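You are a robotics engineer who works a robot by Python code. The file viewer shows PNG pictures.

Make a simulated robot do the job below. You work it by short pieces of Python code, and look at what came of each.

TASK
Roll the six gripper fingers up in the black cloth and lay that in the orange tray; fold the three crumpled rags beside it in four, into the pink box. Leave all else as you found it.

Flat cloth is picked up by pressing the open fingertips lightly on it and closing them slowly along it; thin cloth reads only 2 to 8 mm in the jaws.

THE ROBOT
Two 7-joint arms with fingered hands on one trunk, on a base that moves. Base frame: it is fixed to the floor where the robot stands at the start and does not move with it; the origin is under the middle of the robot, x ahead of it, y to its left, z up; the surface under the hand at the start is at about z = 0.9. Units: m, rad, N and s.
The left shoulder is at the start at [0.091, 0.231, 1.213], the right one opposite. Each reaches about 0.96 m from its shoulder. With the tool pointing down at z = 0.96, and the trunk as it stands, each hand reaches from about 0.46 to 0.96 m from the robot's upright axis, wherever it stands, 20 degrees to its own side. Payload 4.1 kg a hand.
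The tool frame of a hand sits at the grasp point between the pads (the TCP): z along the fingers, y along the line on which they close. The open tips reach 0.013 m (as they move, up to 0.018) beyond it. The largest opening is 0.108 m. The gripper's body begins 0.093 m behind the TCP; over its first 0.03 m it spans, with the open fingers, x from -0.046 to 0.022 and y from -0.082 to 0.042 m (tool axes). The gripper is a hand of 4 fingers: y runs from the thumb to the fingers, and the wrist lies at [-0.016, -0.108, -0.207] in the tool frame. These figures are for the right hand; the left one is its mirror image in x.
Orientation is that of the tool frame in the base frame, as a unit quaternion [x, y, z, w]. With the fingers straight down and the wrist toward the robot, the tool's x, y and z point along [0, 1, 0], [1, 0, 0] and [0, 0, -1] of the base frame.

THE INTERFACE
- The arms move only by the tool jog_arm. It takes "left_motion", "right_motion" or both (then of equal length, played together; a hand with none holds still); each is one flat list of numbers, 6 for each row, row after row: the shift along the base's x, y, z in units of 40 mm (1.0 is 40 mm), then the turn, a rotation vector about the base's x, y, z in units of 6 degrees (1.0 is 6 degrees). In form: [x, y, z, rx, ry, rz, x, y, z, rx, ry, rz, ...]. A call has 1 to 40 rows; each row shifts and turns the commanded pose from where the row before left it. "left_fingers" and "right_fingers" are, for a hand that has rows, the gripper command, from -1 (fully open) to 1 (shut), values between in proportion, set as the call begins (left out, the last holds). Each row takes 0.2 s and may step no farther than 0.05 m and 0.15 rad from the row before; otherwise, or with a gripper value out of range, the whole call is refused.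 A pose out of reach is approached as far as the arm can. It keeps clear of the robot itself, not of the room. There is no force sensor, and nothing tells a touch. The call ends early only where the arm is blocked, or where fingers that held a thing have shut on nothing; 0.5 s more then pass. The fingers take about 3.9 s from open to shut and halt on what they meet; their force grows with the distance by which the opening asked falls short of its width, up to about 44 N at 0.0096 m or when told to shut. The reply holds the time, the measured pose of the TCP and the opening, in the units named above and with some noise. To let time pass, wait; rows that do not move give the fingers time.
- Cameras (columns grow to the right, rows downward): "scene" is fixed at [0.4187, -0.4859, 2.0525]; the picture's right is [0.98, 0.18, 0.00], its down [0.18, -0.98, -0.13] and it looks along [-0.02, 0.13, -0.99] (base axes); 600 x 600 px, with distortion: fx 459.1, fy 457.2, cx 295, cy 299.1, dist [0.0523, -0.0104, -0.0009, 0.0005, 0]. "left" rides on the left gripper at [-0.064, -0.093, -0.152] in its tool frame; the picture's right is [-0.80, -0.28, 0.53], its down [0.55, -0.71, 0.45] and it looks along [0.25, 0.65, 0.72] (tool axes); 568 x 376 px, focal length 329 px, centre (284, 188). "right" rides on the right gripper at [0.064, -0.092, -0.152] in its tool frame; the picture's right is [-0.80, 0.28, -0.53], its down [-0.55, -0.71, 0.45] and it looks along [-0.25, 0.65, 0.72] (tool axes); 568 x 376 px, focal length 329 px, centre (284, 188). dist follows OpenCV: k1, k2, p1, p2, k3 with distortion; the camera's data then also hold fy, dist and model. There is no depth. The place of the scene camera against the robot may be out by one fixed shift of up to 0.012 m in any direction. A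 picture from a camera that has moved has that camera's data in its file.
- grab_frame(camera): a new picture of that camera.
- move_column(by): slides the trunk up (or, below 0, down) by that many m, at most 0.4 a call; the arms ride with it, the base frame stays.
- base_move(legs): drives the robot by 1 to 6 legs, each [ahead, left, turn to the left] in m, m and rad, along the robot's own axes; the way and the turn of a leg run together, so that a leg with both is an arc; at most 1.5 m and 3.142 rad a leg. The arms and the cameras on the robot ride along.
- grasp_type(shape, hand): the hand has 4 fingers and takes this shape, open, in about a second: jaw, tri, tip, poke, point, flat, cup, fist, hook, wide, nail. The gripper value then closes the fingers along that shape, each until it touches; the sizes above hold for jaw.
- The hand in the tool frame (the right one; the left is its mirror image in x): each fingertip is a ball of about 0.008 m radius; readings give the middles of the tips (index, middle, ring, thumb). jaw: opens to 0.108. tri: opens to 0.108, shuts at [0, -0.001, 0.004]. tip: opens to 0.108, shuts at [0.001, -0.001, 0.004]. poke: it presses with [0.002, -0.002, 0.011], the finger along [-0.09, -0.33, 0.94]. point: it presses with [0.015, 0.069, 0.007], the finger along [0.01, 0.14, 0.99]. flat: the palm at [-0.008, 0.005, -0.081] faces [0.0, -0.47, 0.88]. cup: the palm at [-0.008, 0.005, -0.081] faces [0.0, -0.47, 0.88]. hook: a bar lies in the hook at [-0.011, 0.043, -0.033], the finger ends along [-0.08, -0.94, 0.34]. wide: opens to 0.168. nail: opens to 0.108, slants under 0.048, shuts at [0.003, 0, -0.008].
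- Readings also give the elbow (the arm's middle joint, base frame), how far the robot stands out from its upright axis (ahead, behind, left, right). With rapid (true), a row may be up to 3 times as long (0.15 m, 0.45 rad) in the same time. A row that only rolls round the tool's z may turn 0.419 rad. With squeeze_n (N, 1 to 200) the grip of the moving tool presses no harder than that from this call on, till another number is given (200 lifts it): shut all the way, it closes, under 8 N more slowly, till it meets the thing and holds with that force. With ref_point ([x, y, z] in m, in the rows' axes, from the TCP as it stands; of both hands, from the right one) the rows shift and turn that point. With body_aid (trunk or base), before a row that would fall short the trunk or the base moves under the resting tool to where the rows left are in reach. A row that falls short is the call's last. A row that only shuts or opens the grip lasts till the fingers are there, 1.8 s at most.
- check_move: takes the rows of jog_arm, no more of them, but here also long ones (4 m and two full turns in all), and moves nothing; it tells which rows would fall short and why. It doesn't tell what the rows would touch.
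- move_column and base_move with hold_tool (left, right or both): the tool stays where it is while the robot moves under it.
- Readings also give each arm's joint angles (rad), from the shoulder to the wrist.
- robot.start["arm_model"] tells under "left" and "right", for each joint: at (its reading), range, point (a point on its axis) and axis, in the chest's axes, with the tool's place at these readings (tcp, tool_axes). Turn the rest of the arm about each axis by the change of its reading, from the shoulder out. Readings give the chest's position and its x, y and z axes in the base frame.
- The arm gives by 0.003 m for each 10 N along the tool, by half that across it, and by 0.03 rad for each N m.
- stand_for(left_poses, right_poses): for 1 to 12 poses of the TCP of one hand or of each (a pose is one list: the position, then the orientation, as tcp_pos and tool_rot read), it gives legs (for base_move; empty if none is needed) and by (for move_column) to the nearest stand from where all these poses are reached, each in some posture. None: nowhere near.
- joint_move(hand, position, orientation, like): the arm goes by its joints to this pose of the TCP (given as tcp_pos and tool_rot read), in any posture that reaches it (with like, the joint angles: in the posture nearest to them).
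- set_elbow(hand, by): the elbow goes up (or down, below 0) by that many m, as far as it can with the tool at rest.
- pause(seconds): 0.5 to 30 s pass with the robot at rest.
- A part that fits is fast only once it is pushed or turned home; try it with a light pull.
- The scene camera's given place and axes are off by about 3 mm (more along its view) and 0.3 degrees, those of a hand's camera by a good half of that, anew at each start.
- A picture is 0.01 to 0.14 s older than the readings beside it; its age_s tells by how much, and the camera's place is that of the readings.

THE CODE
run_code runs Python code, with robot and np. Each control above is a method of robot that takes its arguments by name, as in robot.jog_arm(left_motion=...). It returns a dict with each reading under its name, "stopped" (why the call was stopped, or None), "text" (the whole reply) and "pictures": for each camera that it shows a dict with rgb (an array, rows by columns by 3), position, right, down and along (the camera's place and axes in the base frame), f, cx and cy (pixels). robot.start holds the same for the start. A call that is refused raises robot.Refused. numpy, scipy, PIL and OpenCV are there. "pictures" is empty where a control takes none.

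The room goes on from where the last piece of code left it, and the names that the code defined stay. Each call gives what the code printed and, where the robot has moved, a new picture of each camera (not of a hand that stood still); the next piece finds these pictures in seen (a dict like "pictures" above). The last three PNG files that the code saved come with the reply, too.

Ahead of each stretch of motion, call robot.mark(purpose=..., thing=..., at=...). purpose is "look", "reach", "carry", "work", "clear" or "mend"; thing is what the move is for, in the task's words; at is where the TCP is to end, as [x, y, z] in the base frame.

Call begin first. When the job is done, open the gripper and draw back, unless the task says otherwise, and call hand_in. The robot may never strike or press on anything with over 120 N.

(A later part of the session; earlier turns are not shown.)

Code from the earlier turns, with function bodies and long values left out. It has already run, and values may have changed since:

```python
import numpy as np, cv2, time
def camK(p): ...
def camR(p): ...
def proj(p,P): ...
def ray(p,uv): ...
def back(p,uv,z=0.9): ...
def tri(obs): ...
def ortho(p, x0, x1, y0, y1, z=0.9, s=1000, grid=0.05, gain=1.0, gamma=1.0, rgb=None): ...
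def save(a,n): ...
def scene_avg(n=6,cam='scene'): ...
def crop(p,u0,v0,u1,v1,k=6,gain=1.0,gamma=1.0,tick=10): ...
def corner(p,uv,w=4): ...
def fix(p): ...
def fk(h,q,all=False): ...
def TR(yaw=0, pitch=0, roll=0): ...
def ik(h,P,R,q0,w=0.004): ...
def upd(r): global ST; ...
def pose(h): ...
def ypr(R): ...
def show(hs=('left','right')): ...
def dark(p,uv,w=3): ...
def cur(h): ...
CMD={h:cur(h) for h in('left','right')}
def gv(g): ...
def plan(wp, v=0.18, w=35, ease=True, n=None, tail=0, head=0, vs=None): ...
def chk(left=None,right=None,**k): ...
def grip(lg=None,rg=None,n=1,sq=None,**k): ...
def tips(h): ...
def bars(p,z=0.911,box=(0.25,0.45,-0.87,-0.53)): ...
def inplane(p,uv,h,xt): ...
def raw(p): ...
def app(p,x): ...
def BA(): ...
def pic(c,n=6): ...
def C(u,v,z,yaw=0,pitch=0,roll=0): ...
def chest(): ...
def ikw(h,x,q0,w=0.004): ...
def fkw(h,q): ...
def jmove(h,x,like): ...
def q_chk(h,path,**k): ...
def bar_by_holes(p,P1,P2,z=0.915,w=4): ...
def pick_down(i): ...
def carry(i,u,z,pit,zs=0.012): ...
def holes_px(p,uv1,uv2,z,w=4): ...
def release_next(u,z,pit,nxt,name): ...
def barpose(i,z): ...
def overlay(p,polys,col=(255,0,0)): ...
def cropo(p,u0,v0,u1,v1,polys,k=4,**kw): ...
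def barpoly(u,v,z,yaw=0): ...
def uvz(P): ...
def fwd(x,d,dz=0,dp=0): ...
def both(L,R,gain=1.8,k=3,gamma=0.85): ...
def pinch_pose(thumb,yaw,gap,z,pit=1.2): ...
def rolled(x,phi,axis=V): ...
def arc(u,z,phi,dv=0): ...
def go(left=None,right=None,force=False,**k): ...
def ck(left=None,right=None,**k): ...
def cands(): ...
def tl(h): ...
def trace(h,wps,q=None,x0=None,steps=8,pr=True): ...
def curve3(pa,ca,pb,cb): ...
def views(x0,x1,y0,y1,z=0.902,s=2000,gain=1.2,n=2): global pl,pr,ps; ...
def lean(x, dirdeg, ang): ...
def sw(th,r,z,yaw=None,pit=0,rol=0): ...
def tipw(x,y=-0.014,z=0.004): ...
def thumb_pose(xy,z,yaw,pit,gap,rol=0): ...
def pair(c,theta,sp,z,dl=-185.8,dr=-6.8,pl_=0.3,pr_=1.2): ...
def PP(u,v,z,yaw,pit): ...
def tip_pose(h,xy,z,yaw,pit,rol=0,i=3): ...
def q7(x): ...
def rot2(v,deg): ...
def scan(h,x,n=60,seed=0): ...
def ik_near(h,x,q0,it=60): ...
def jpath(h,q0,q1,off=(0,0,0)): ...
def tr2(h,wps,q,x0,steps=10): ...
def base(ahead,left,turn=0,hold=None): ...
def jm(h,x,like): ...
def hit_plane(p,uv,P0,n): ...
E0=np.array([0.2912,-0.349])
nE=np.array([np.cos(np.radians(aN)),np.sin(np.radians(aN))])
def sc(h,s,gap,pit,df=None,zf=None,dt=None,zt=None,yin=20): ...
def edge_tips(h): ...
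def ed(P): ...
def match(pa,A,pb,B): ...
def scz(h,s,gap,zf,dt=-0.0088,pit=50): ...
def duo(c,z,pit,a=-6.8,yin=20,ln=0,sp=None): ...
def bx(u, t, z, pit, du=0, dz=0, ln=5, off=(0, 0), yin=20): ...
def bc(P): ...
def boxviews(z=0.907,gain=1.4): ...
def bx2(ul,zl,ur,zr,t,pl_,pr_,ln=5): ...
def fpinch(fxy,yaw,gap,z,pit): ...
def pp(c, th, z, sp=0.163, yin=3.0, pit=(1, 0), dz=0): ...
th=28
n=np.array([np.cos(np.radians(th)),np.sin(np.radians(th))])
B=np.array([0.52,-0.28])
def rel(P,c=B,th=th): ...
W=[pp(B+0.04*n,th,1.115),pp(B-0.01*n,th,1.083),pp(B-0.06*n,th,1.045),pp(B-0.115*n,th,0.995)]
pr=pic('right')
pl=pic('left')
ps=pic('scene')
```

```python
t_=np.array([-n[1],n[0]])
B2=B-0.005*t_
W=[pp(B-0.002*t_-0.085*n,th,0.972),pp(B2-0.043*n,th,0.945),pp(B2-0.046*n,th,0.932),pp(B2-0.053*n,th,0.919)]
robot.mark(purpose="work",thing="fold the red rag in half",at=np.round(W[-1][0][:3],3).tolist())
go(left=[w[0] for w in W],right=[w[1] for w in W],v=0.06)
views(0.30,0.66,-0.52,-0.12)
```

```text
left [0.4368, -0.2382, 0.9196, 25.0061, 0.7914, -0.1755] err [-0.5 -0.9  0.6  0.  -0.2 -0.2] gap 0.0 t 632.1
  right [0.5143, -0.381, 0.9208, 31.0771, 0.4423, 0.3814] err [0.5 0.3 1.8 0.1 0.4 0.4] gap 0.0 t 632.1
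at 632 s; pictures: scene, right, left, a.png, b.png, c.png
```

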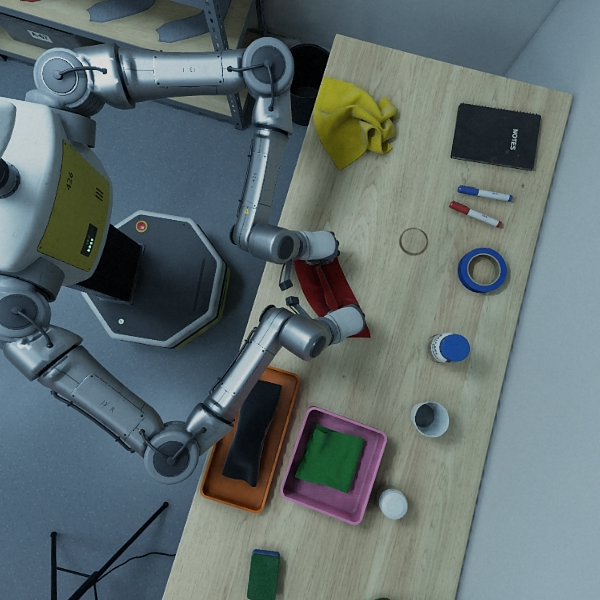

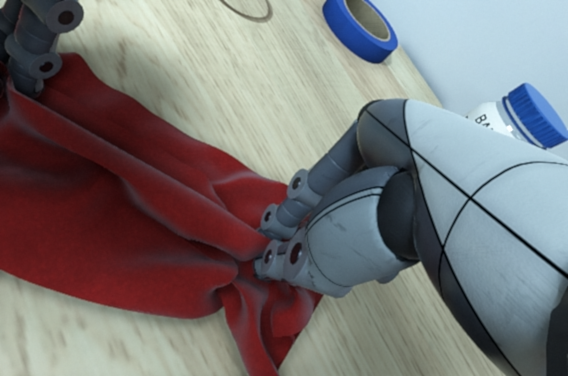

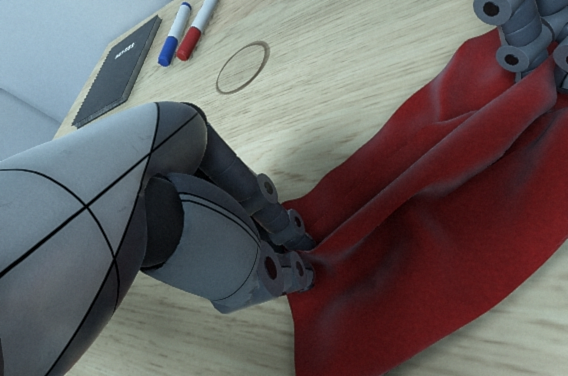

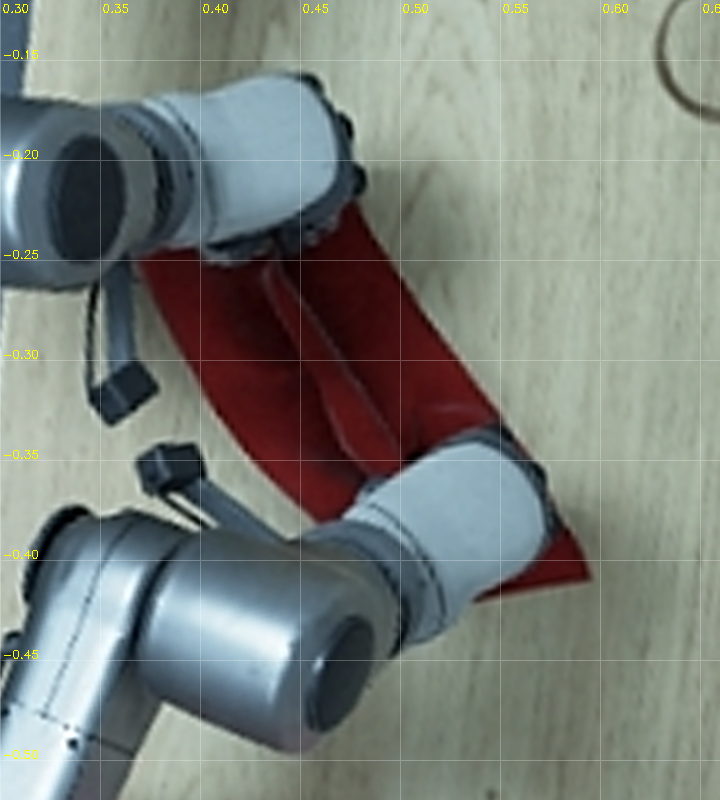

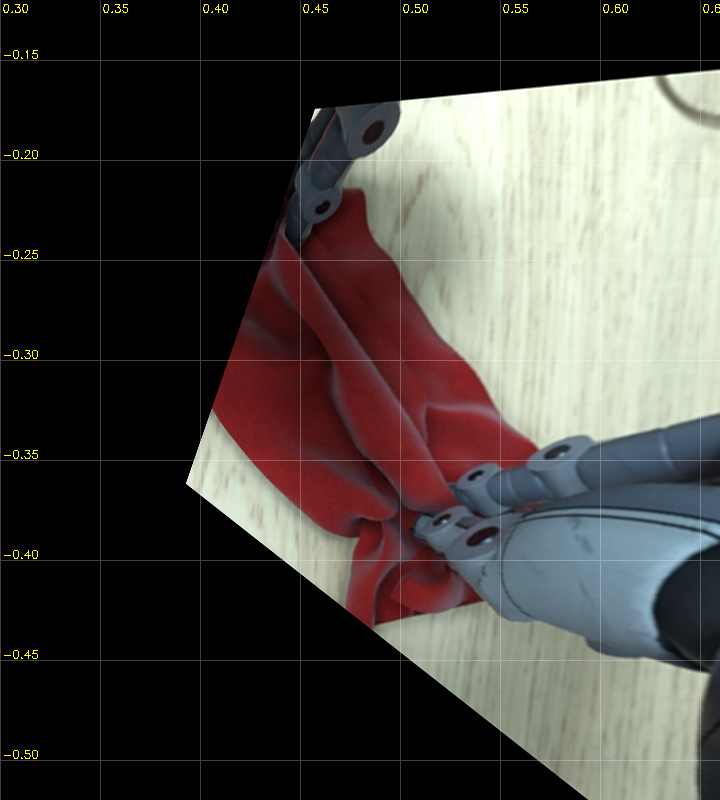

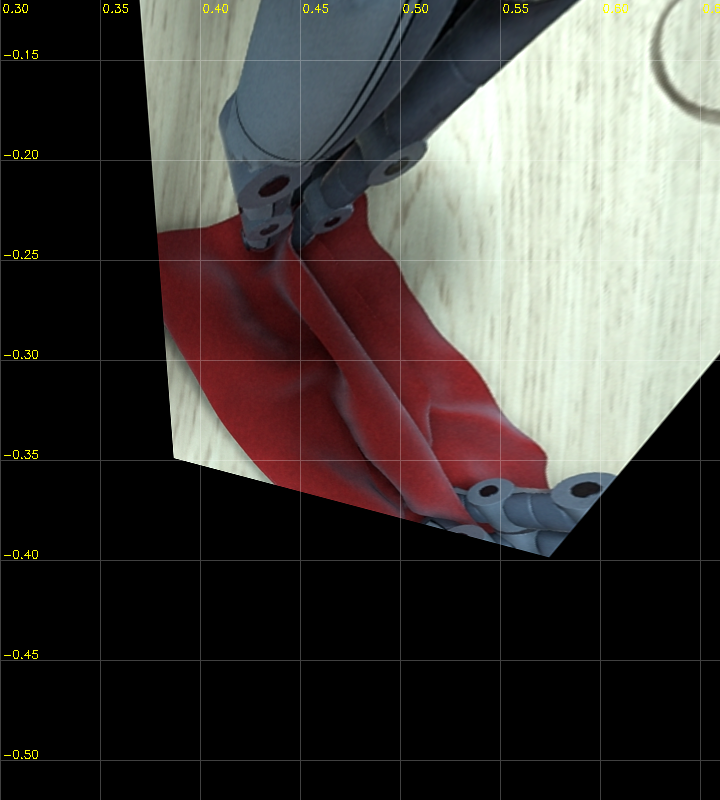

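```python
pr=pic('right');pl=pic('left');ps=pic('scene')
save(crop(pr,0,30,350,376,3,gain=2.2,tick=20),'a.png')
save(crop(pl,260,20,568,376,3,gain=2.2,tick=20),'b.png')
save(crop(ps,285,235,385,345,9,gain=2.2,tick=10),'c.png')
print(tl('left'),tl('right'))
```

```text
[[-0.0081, 0.0039, 0.0051], [0.0098, 0.0035, 0.0042], [0.0275, -0.0038, -0.0713], [-0.001, -0.0102, 0.0044]] [[0.0092, 0.0056, 0.0054], [-0.0122, -0.0006, 0.004], [-0.0268, -0.0038, -0.0706], [-0.0, -0.0073, 0.0036]]
at 632 s; pictures: a.png, b.png, c.png
```

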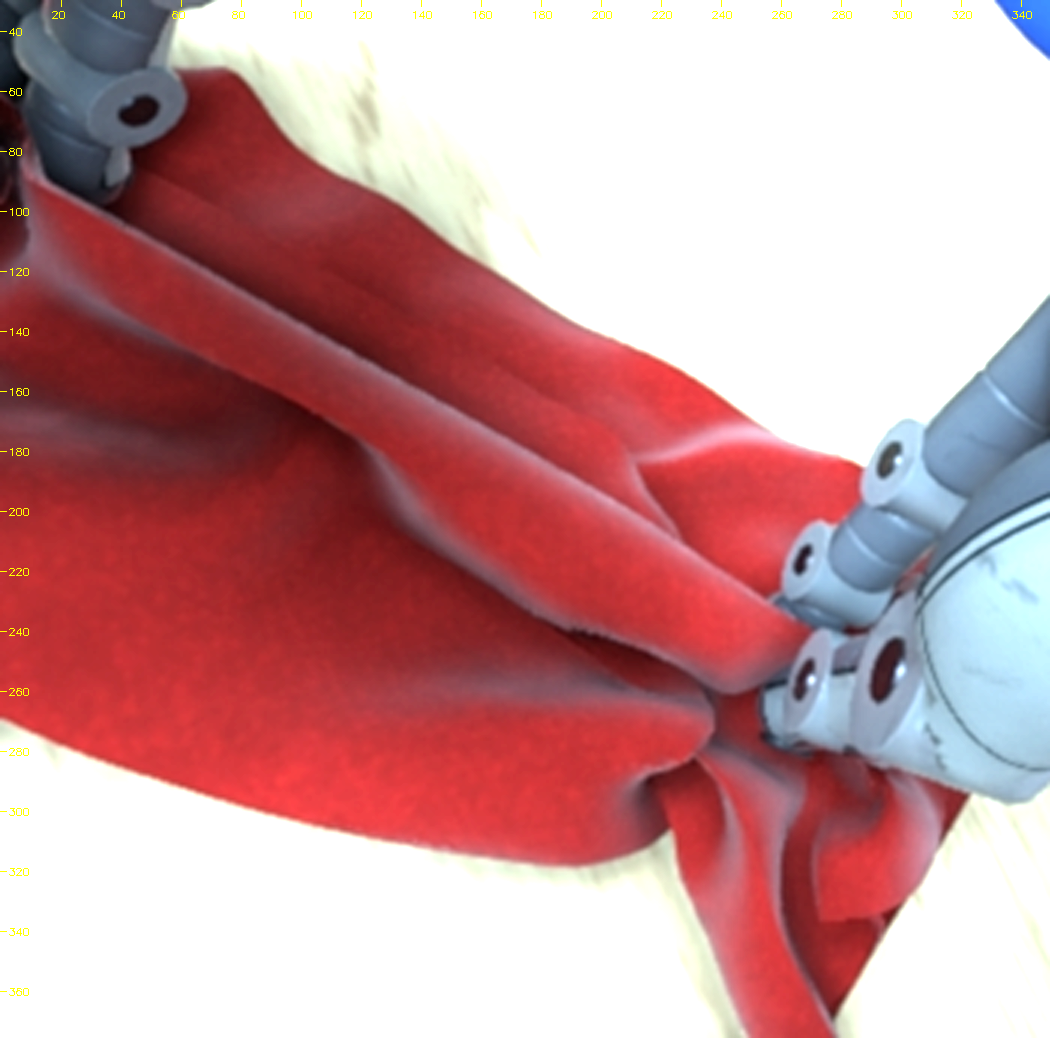

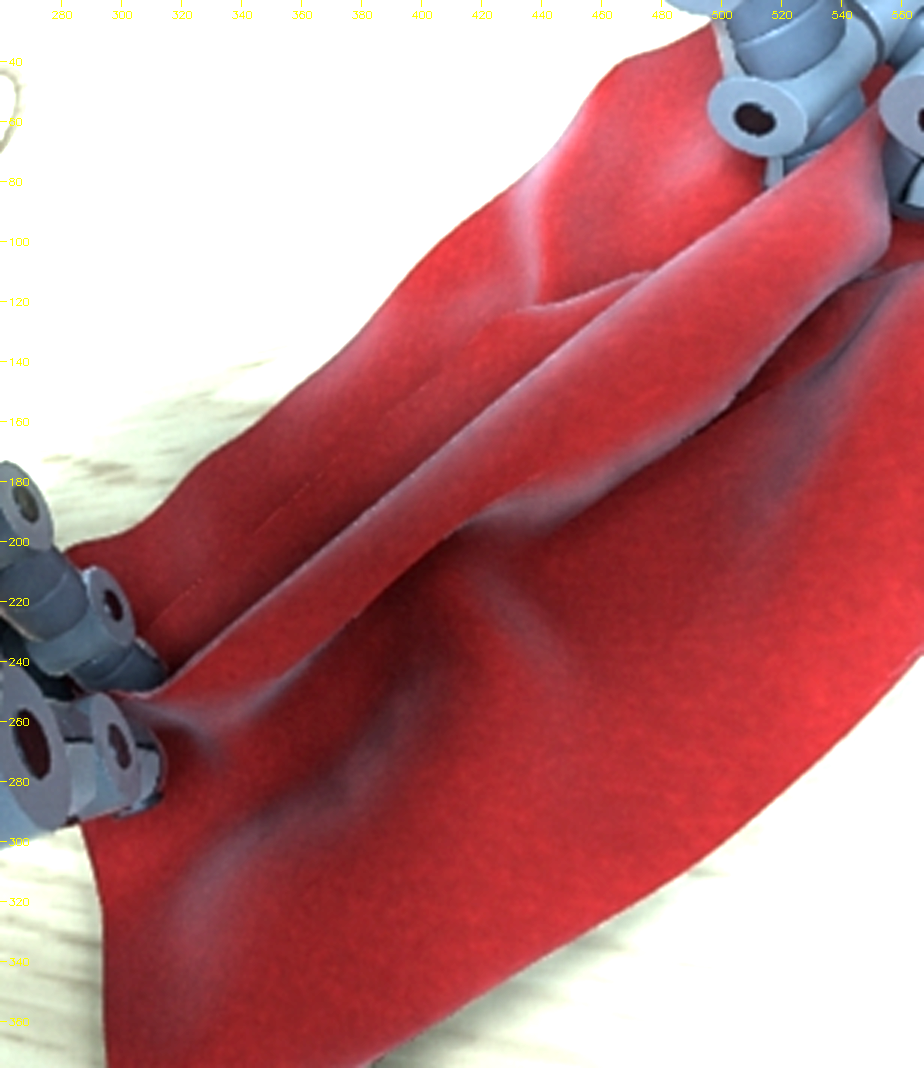

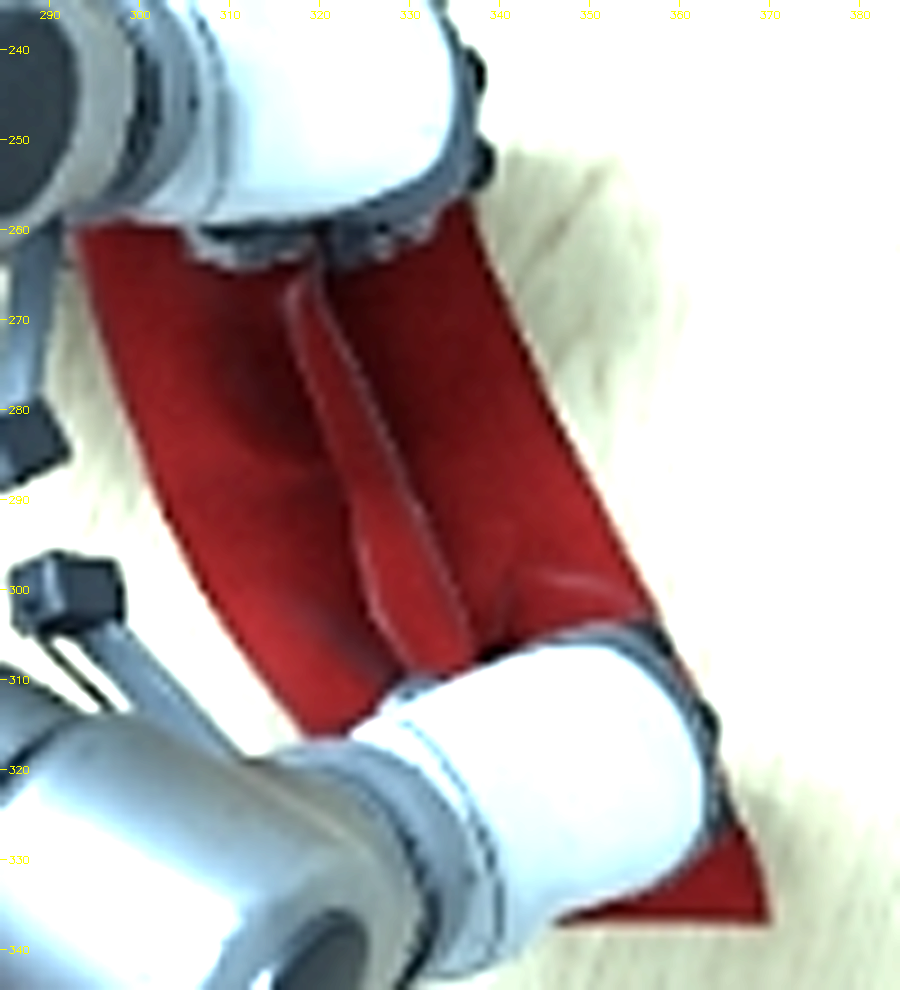

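```python
for uv in [(45,88),(110,120),(170,152),(205,172),(225,208),(75,53),(190,142),(272,336),(275,375)]:
    print(uv,rel(back(pr,uv,0.905)))
W=[pp(B2-0.050*n,th,0.9152,pit=(0.3,0.3))]
go(left=[w[0] for w in W],right=[w[1] for w in W],v=0.03,tail=0)
W=[pp(B2-0.038*n,th,0.9152,pit=(0.3,0.3))]
go(left=[w[0] for w in W],right=[w[1] for w in W],lg=0.03,rg=0.03,n=7,ease=False,tail=1)
print(tips('left'),tips('right'))
pr=pic('right');pl=pic('left');ps=pic('scene')
save(crop(pr,0,30,350,376,3,gain=2.0,tick=20),'a.png')
save(crop(pl,230,20,568,376,3,gain=2.0,tick=20),'b.png')
save(crop(ps,285,235,385,345,9,gain=2.2,tick=10),'c.png')
```

```text
(45, 88) [-0.04   0.066  0.905]
(110, 120) [-0.032  0.033  0.905]
(170, 152) [-0.026 -0.003  0.905]
(205, 172) [-0.023 -0.027  0.905]
(225, 208) [-0.037 -0.05   0.905]
(75, 53) [-0.007  0.075  0.905]
(190, 142) [-0.011 -0.008  0.905]
(272, 336) [-0.088 -0.108  0.905]
(275, 375) [-0.104 -0.117  0.905]
  left [0.4394, -0.2369, 0.9169, 24.908, 0.1932, 0.1233] err [-0.5 -1.   1.7 -0.1 -0.1  0.1] gap 0.0 t 632.8
  right [0.5164, -0.3799, 0.919, 31.0771, 0.4423, 0.3814] err [-0.1 -0.1  3.8  0.1  0.1  0.4] gap 0.0 t 632.8
  left [0.45, -0.2315, 0.9162, 25.0046, 0.1934, 0.1232] err [-0.5 -1.2  1.   0.  -0.1  0.1] gap 0.0289 t 634.9
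  right [0.5268, -0.3746, 0.9159, 31.0771, 0.4423, 0.3814] err [-0.3 -0.4  0.7  0.1  0.1  0.4] gap 0.0205 t 634.9
[[ 0.4753 -0.2308  0.9109]
 [ 0.4666 -0.2141  0.9125]
 [ 0.4319 -0.2102  0.9763]
 [ 0.4268 -0.2394  0.913 ]] [[ 0.537  -0.3576  0.9123]
 [ 0.5469 -0.3747  0.9124]
 [ 0.5336 -0.4021  0.9828]
 [ 0.5152 -0.3821  0.9142]]
at 635 s; pictures: scene, right, left, a.png, b.png, c.png
```

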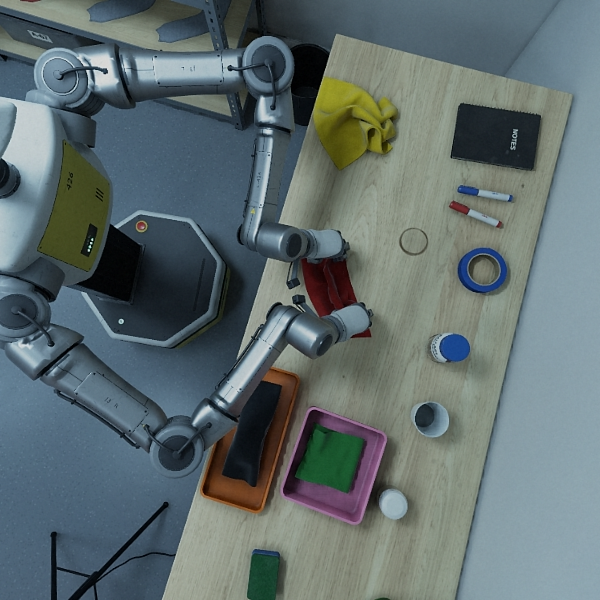

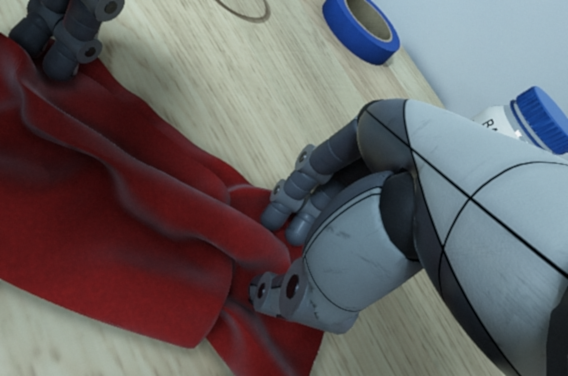

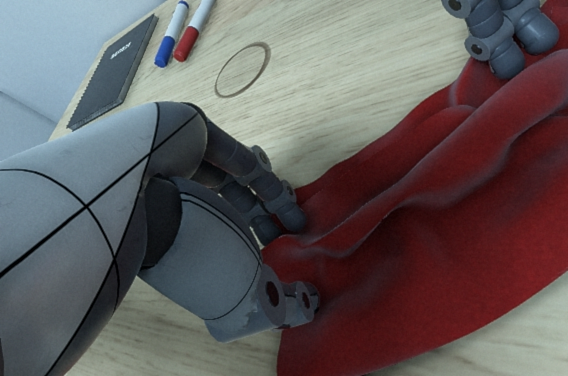

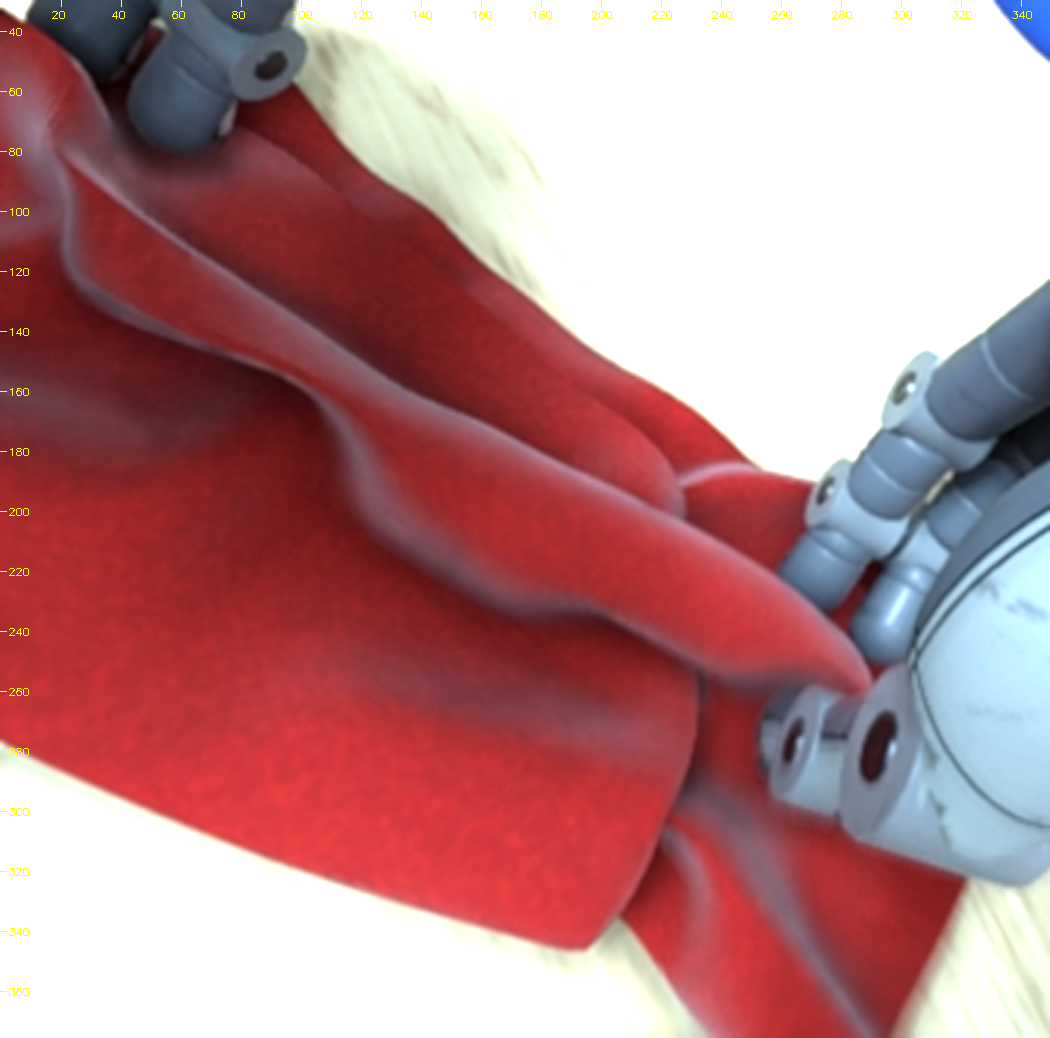

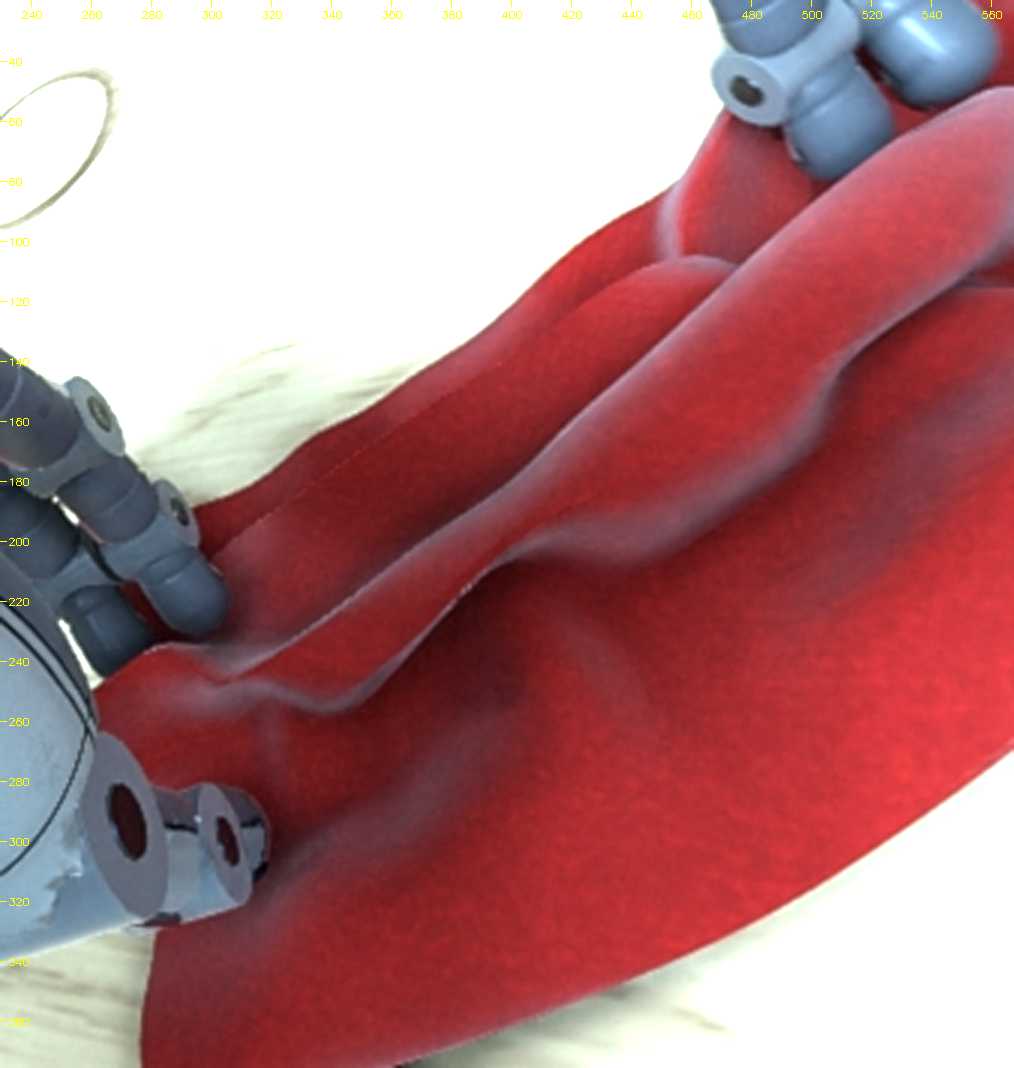

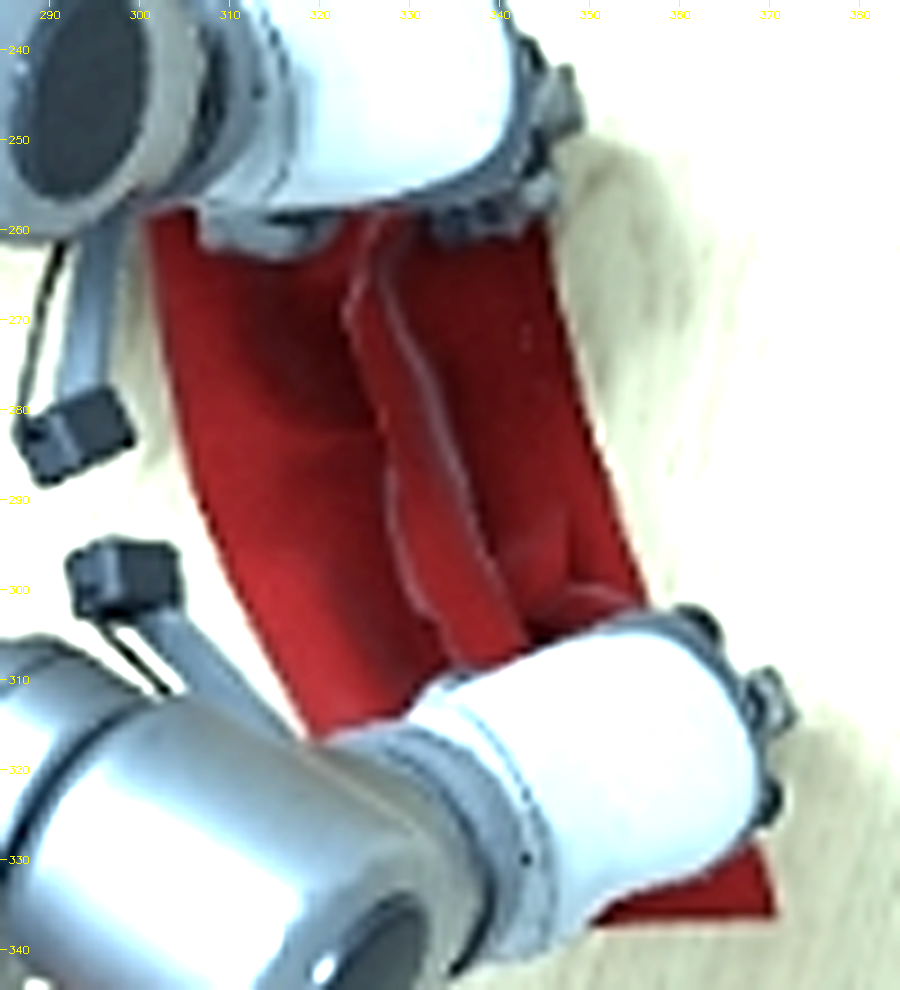

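```python
L0=pp(B2-0.038*n,th,0.9146,pit=(2.0,0.3))[0]
go(left=[L0],v=0.03,tail=0)
print(tips('left'))
L1=pp(B2-0.053*n,th,0.9143,pit=(1.4,0.3))[0]
go(left=[L1],lg=0.06,n=7,ease=False,tail=1)
print(tips('left'))
pr=pic('right');pl=pic('left');ps=pic('scene')
save(crop(pr,0,0,350,376,3,gain=2.0,tick=20),'a.png')
save(crop(pl,230,20,568,376,3,gain=2.0,tick=20),'b.png')
save(crop(ps,285,235,385,345,9,gain=2.2,tick=10),'c.png')
```

```text
left [0.4495, -0.2314, 0.9158, 25.0093, 1.9344, -0.263] err [-1.  -1.1  1.2  0.  -0.1 -0.3] gap 0.0289 t 636.0
[[ 0.475  -0.2307  0.9112]
 [ 0.4662 -0.214   0.9127]
 [ 0.4296 -0.2105  0.9755]
 [ 0.4271 -0.2413  0.9121]]
  left [0.437, -0.2381, 0.9155, 25.0062, 1.3014, -0.1225] err [-0.3 -0.8  1.2  0.  -0.1 -0.1] gap 0.0319 t 638.0
[[ 0.4591 -0.2383  0.9125]
 [ 0.4528 -0.2219  0.9127]
 [ 0.418  -0.2174  0.9841]
 [ 0.4146 -0.248   0.912 ]]
at 638 s; pictures: scene, left, a.png, b.png, c.png
```

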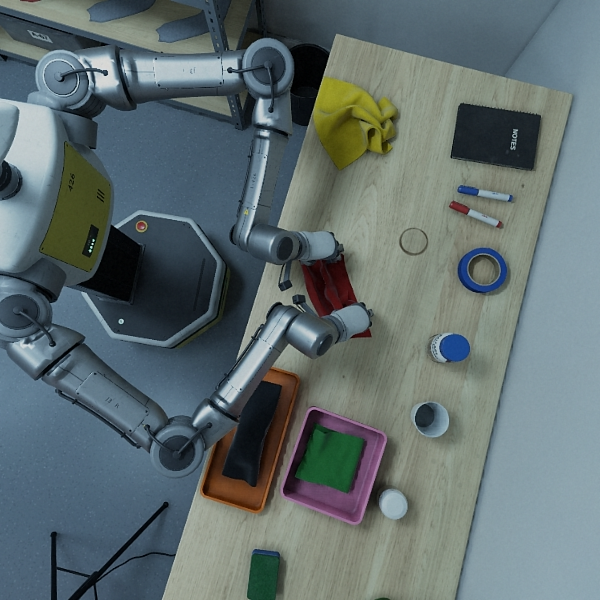

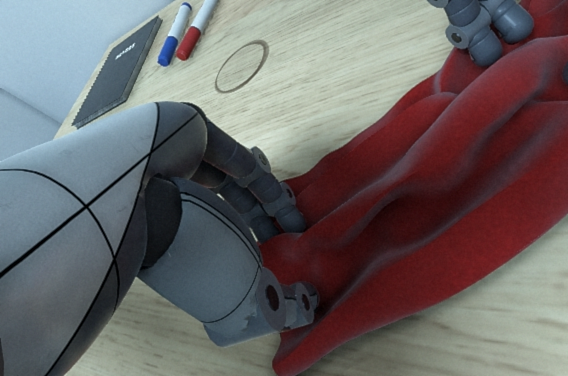

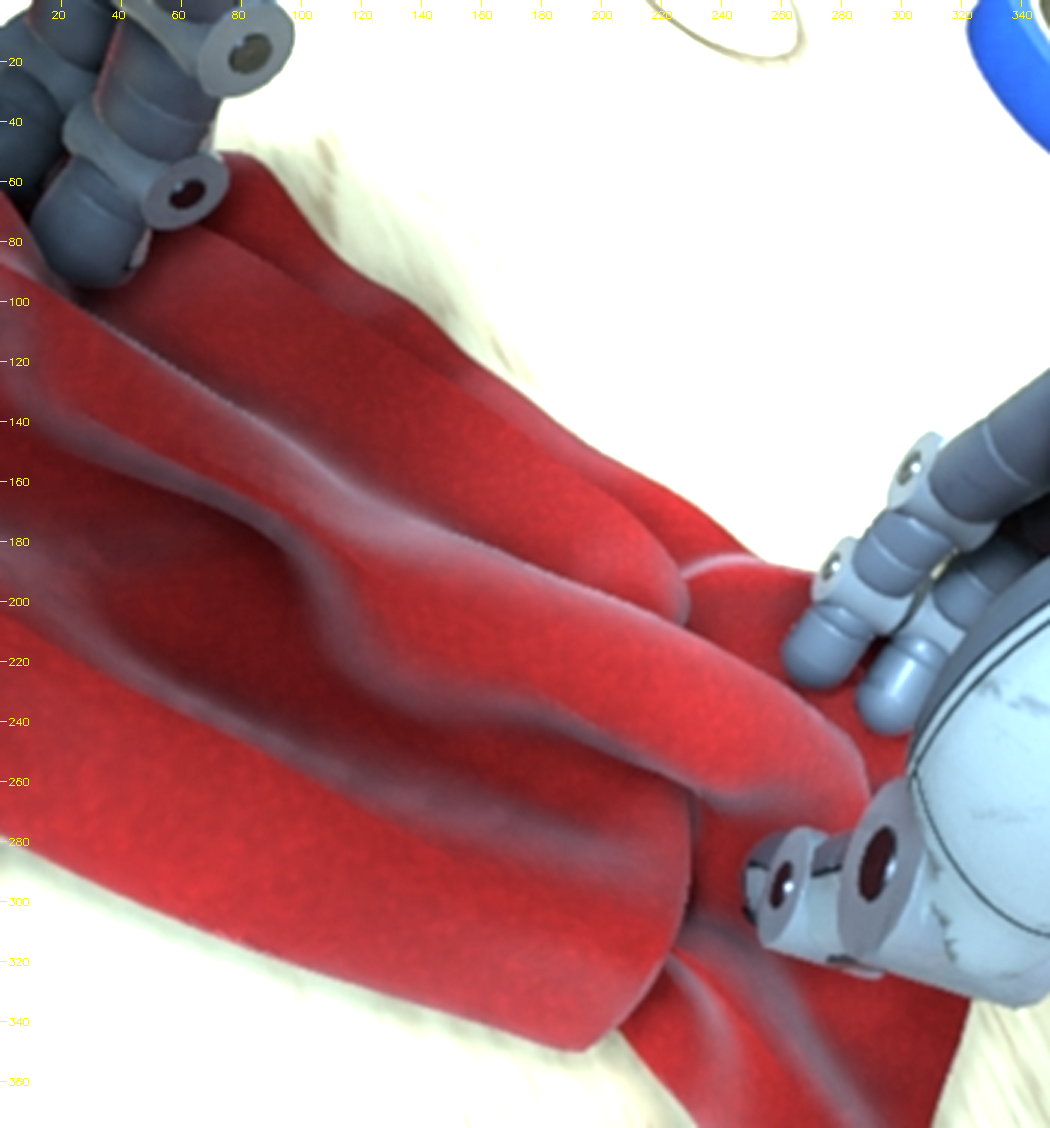

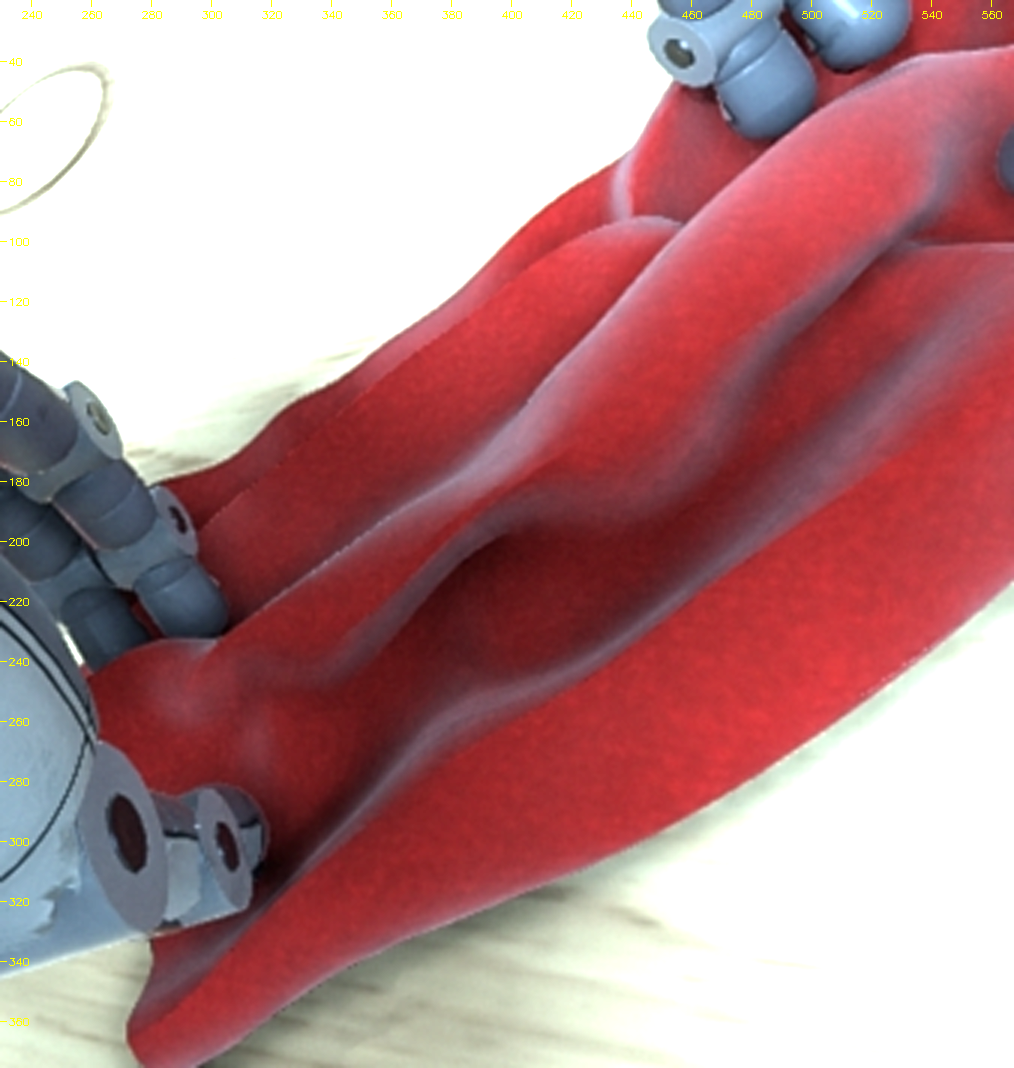

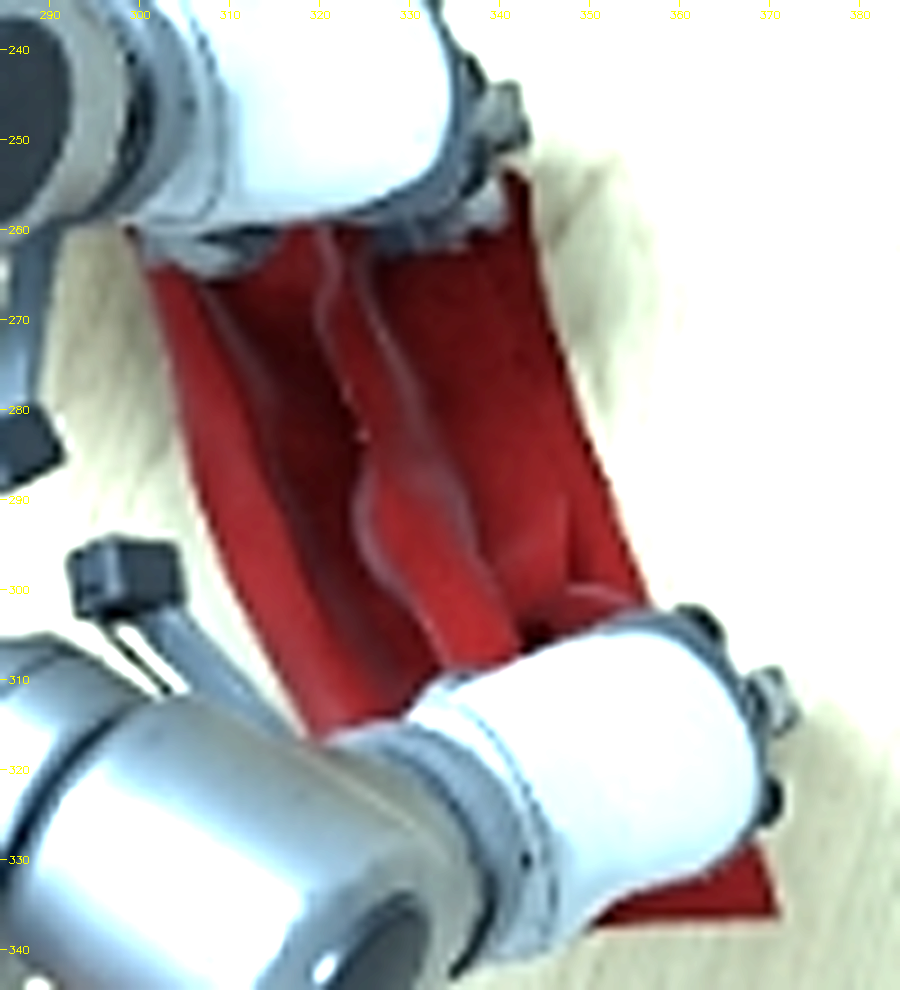

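```python
robot.mark(purpose="clear",thing="red rag",at=[0.42,-0.22,1.0])
l=CMD['left'].copy();r=CMD['right'].copy()
go(left=[l+[0,0,0.03,0,0,0],[0.405,-0.215,1.01,22,1,0]],right=[r+[0,0,0.03,0,0,0],[0.51,-0.43,1.01,31,1,0]],lg=0.04,rg=0.04,v=0.1)
views(0.34,0.66,-0.50,-0.14,gain=1.6,s=2500)
```

```text
left [0.4051, -0.2161, 1.0108, 21.9197, 0.8568, 0.1641] err [ 0.1 -1.1  0.8 -0.1 -0.1  0.2] gap 0.037 t 639.9
  right [0.5101, -0.4309, 1.0106, 31.0731, 1.3095, 0.4767] err [ 0.1 -0.9  0.6  0.1  0.3  0.5] gap 0.0375 t 639.9
at 640 s; pictures: scene, right, left, a.png, b.png, c.png
```

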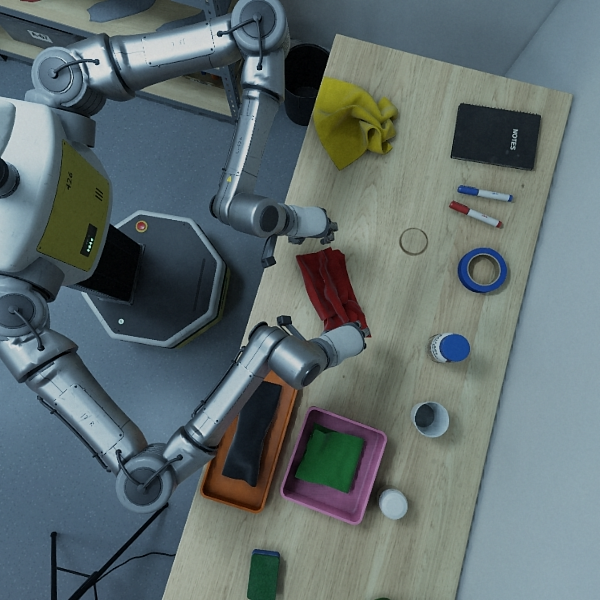

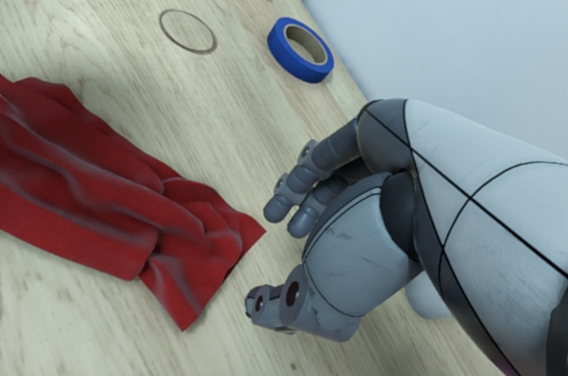

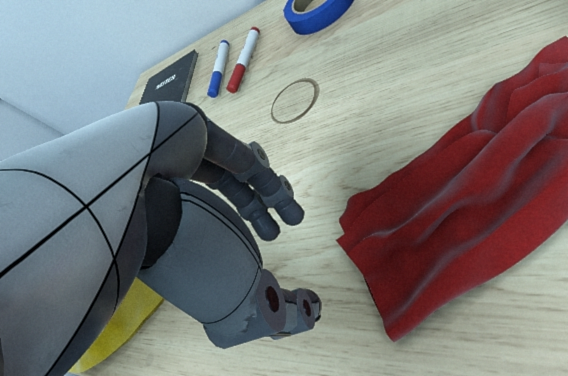

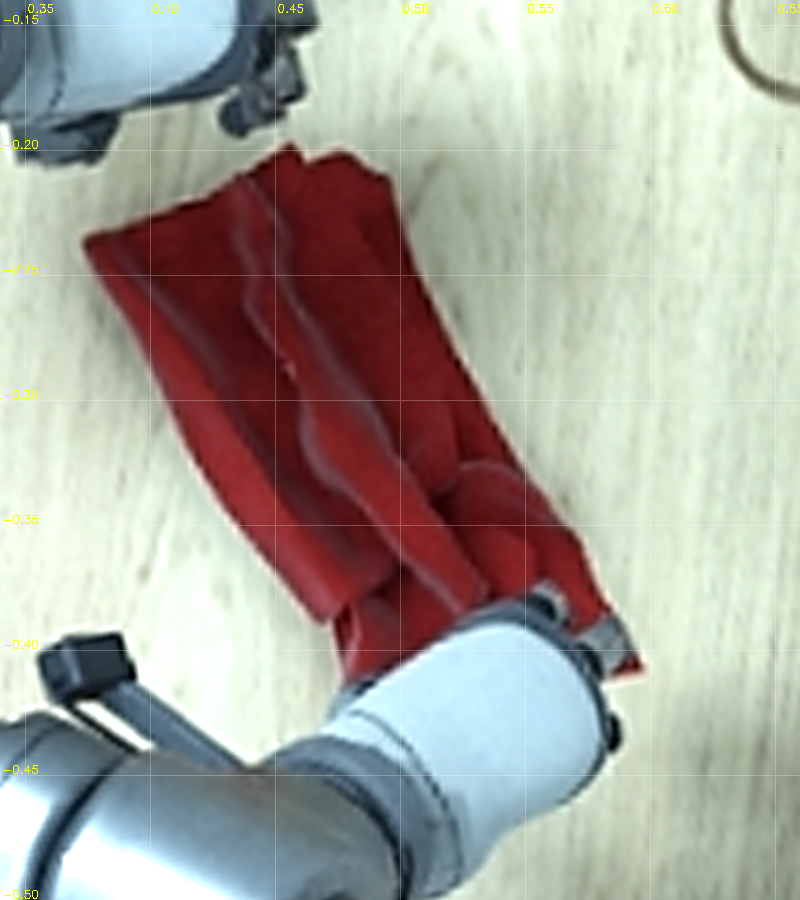

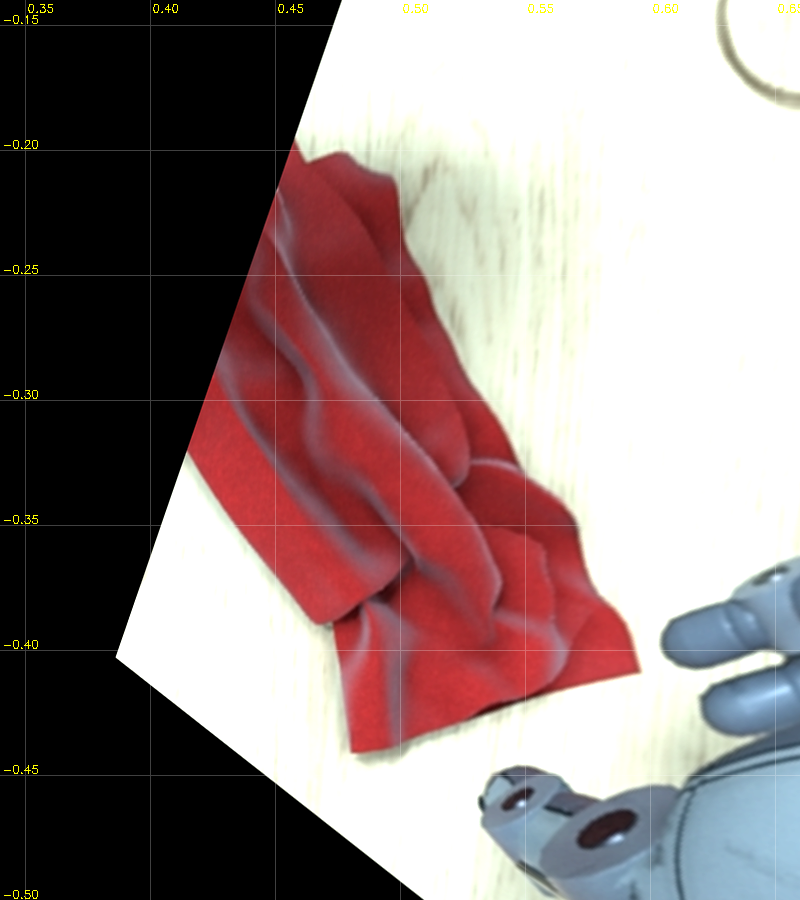

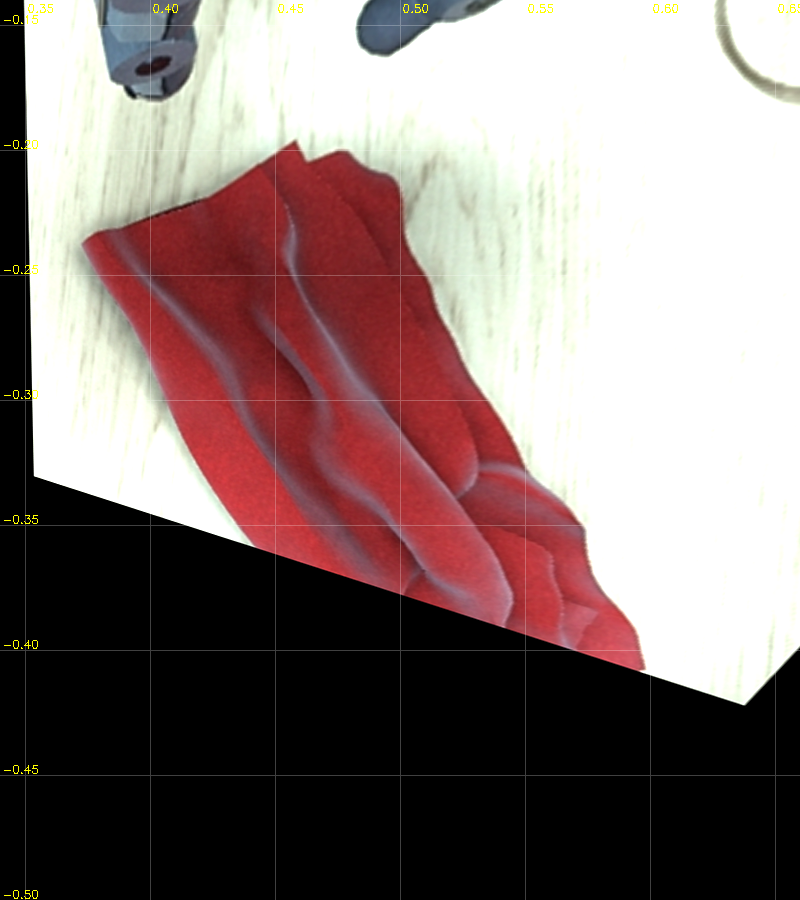

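```python
EL=np.array([0.4335,-0.2145]); PL=np.array([0.435,-0.275]); PR=np.array([0.518,-0.408])
ET=E0-0.025*nE
def strip_path(f,ang=58):
    # f 0..1 ; rigid motion about the strip's middle
    M0=(PL+PR)/2; R=lambda a:np.array([[np.cos(a),-np.sin(a)],[np.sin(a),np.cos(a)]])
    M1=ET+R(np.radians(ang))@(M0-EL)
    M=M0+(M1-M0)*f; Rr=R(np.radians(ang*f))
    st=1+0.06*min(1,f*3)
    return M+Rr@(PL-M0), M+Rr@(PR-M0)+ (st-1)*Rr@(PR-PL)
Lw=[];Rw=[]
for f in np.linspace(0,1,5):
    a,b=strip_path(f)
    Lw.append(tip_pose('left',a,0.9095,10-30*f,15)); Rw.append(tip_pose('right',b,0.9095,28+10*f,8))
print(np.round(Lw,3));print(np.round(Rw,3))
up=np.array([0,0,0.03,0,0,0])
print(ck(left=[Lw[0]+up]+Lw,right=[Rw[0]+up]+Rw))
def campos(h,x):
    c=np.array([0.064 if h=='right' else -0.064,-0.092,-0.152]); return x[:3]+TR(*x[3:])@c
def handpts(h,x):
    s=1 if h=='right' else -1
    P=[[0,0.03,0],[0,-0.03,0],[0.015*s,0.05,-0.05],[-0.03*s,0.05,-0.05],[0.02*s,0.04,-0.10],[-0.045*s,0.04,-0.10],[0.02*s,-0.01,-0.15],[-0.045*s,-0.01,-0.15],[0.02*s,-0.07,-0.08],[-0.04*s,-0.07,-0.08],[0.064*s,-0.092,-0.152],[0.03*s,-0.10,-0.18],[-0.016*s,-0.108,-0.207],[-0.016*s,-0.06,-0.18]]
    return x[:3]+np.array(P)@TR(*x[3:]).T
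def clear(l,r):
    A=handpts('left',np.array(l,float));Bq=handpts('right',np.array(r,float));D=np.linalg.norm(A[:,None]-Bq[None],axis=2);i=np.unravel_index(D.argmin(),D.shape);return round(D.min(),3),int(i[0]),int(i[1])
for l,r in zip(Lw,Rw): print(clear(l,r))
```

```text
[[  0.462  -0.273   0.92   10.     15.      0.   ]
 [  0.427  -0.297   0.92    2.5    15.      0.   ]
 [  0.395  -0.326   0.92   -5.     15.      0.   ]
 [  0.367  -0.356   0.92  -12.5    15.      0.   ]
 [  0.343  -0.388   0.92  -20.     15.      0.   ]]
[[ 0.542 -0.393  0.917 28.     8.     0.   ]
 [ 0.542 -0.393  0.917 30.5    8.     0.   ]
 [ 0.536 -0.385  0.917 33.     8.     0.   ]
 [ 0.524 -0.372  0.917 35.5    8.     0.   ]
 [ 0.506 -0.358  0.917 38.     8.     0.   ]]
(10, 'every row is in reach')
(np.float64(0.074), 10, 10)
(np.float64(0.083), 6, 10)
(np.float64(0.054), 4, 10)
(np.float64(0.035), 4, 10)
(np.float64(0.039), 5, 10)
at 640 s; pictures: scene
```

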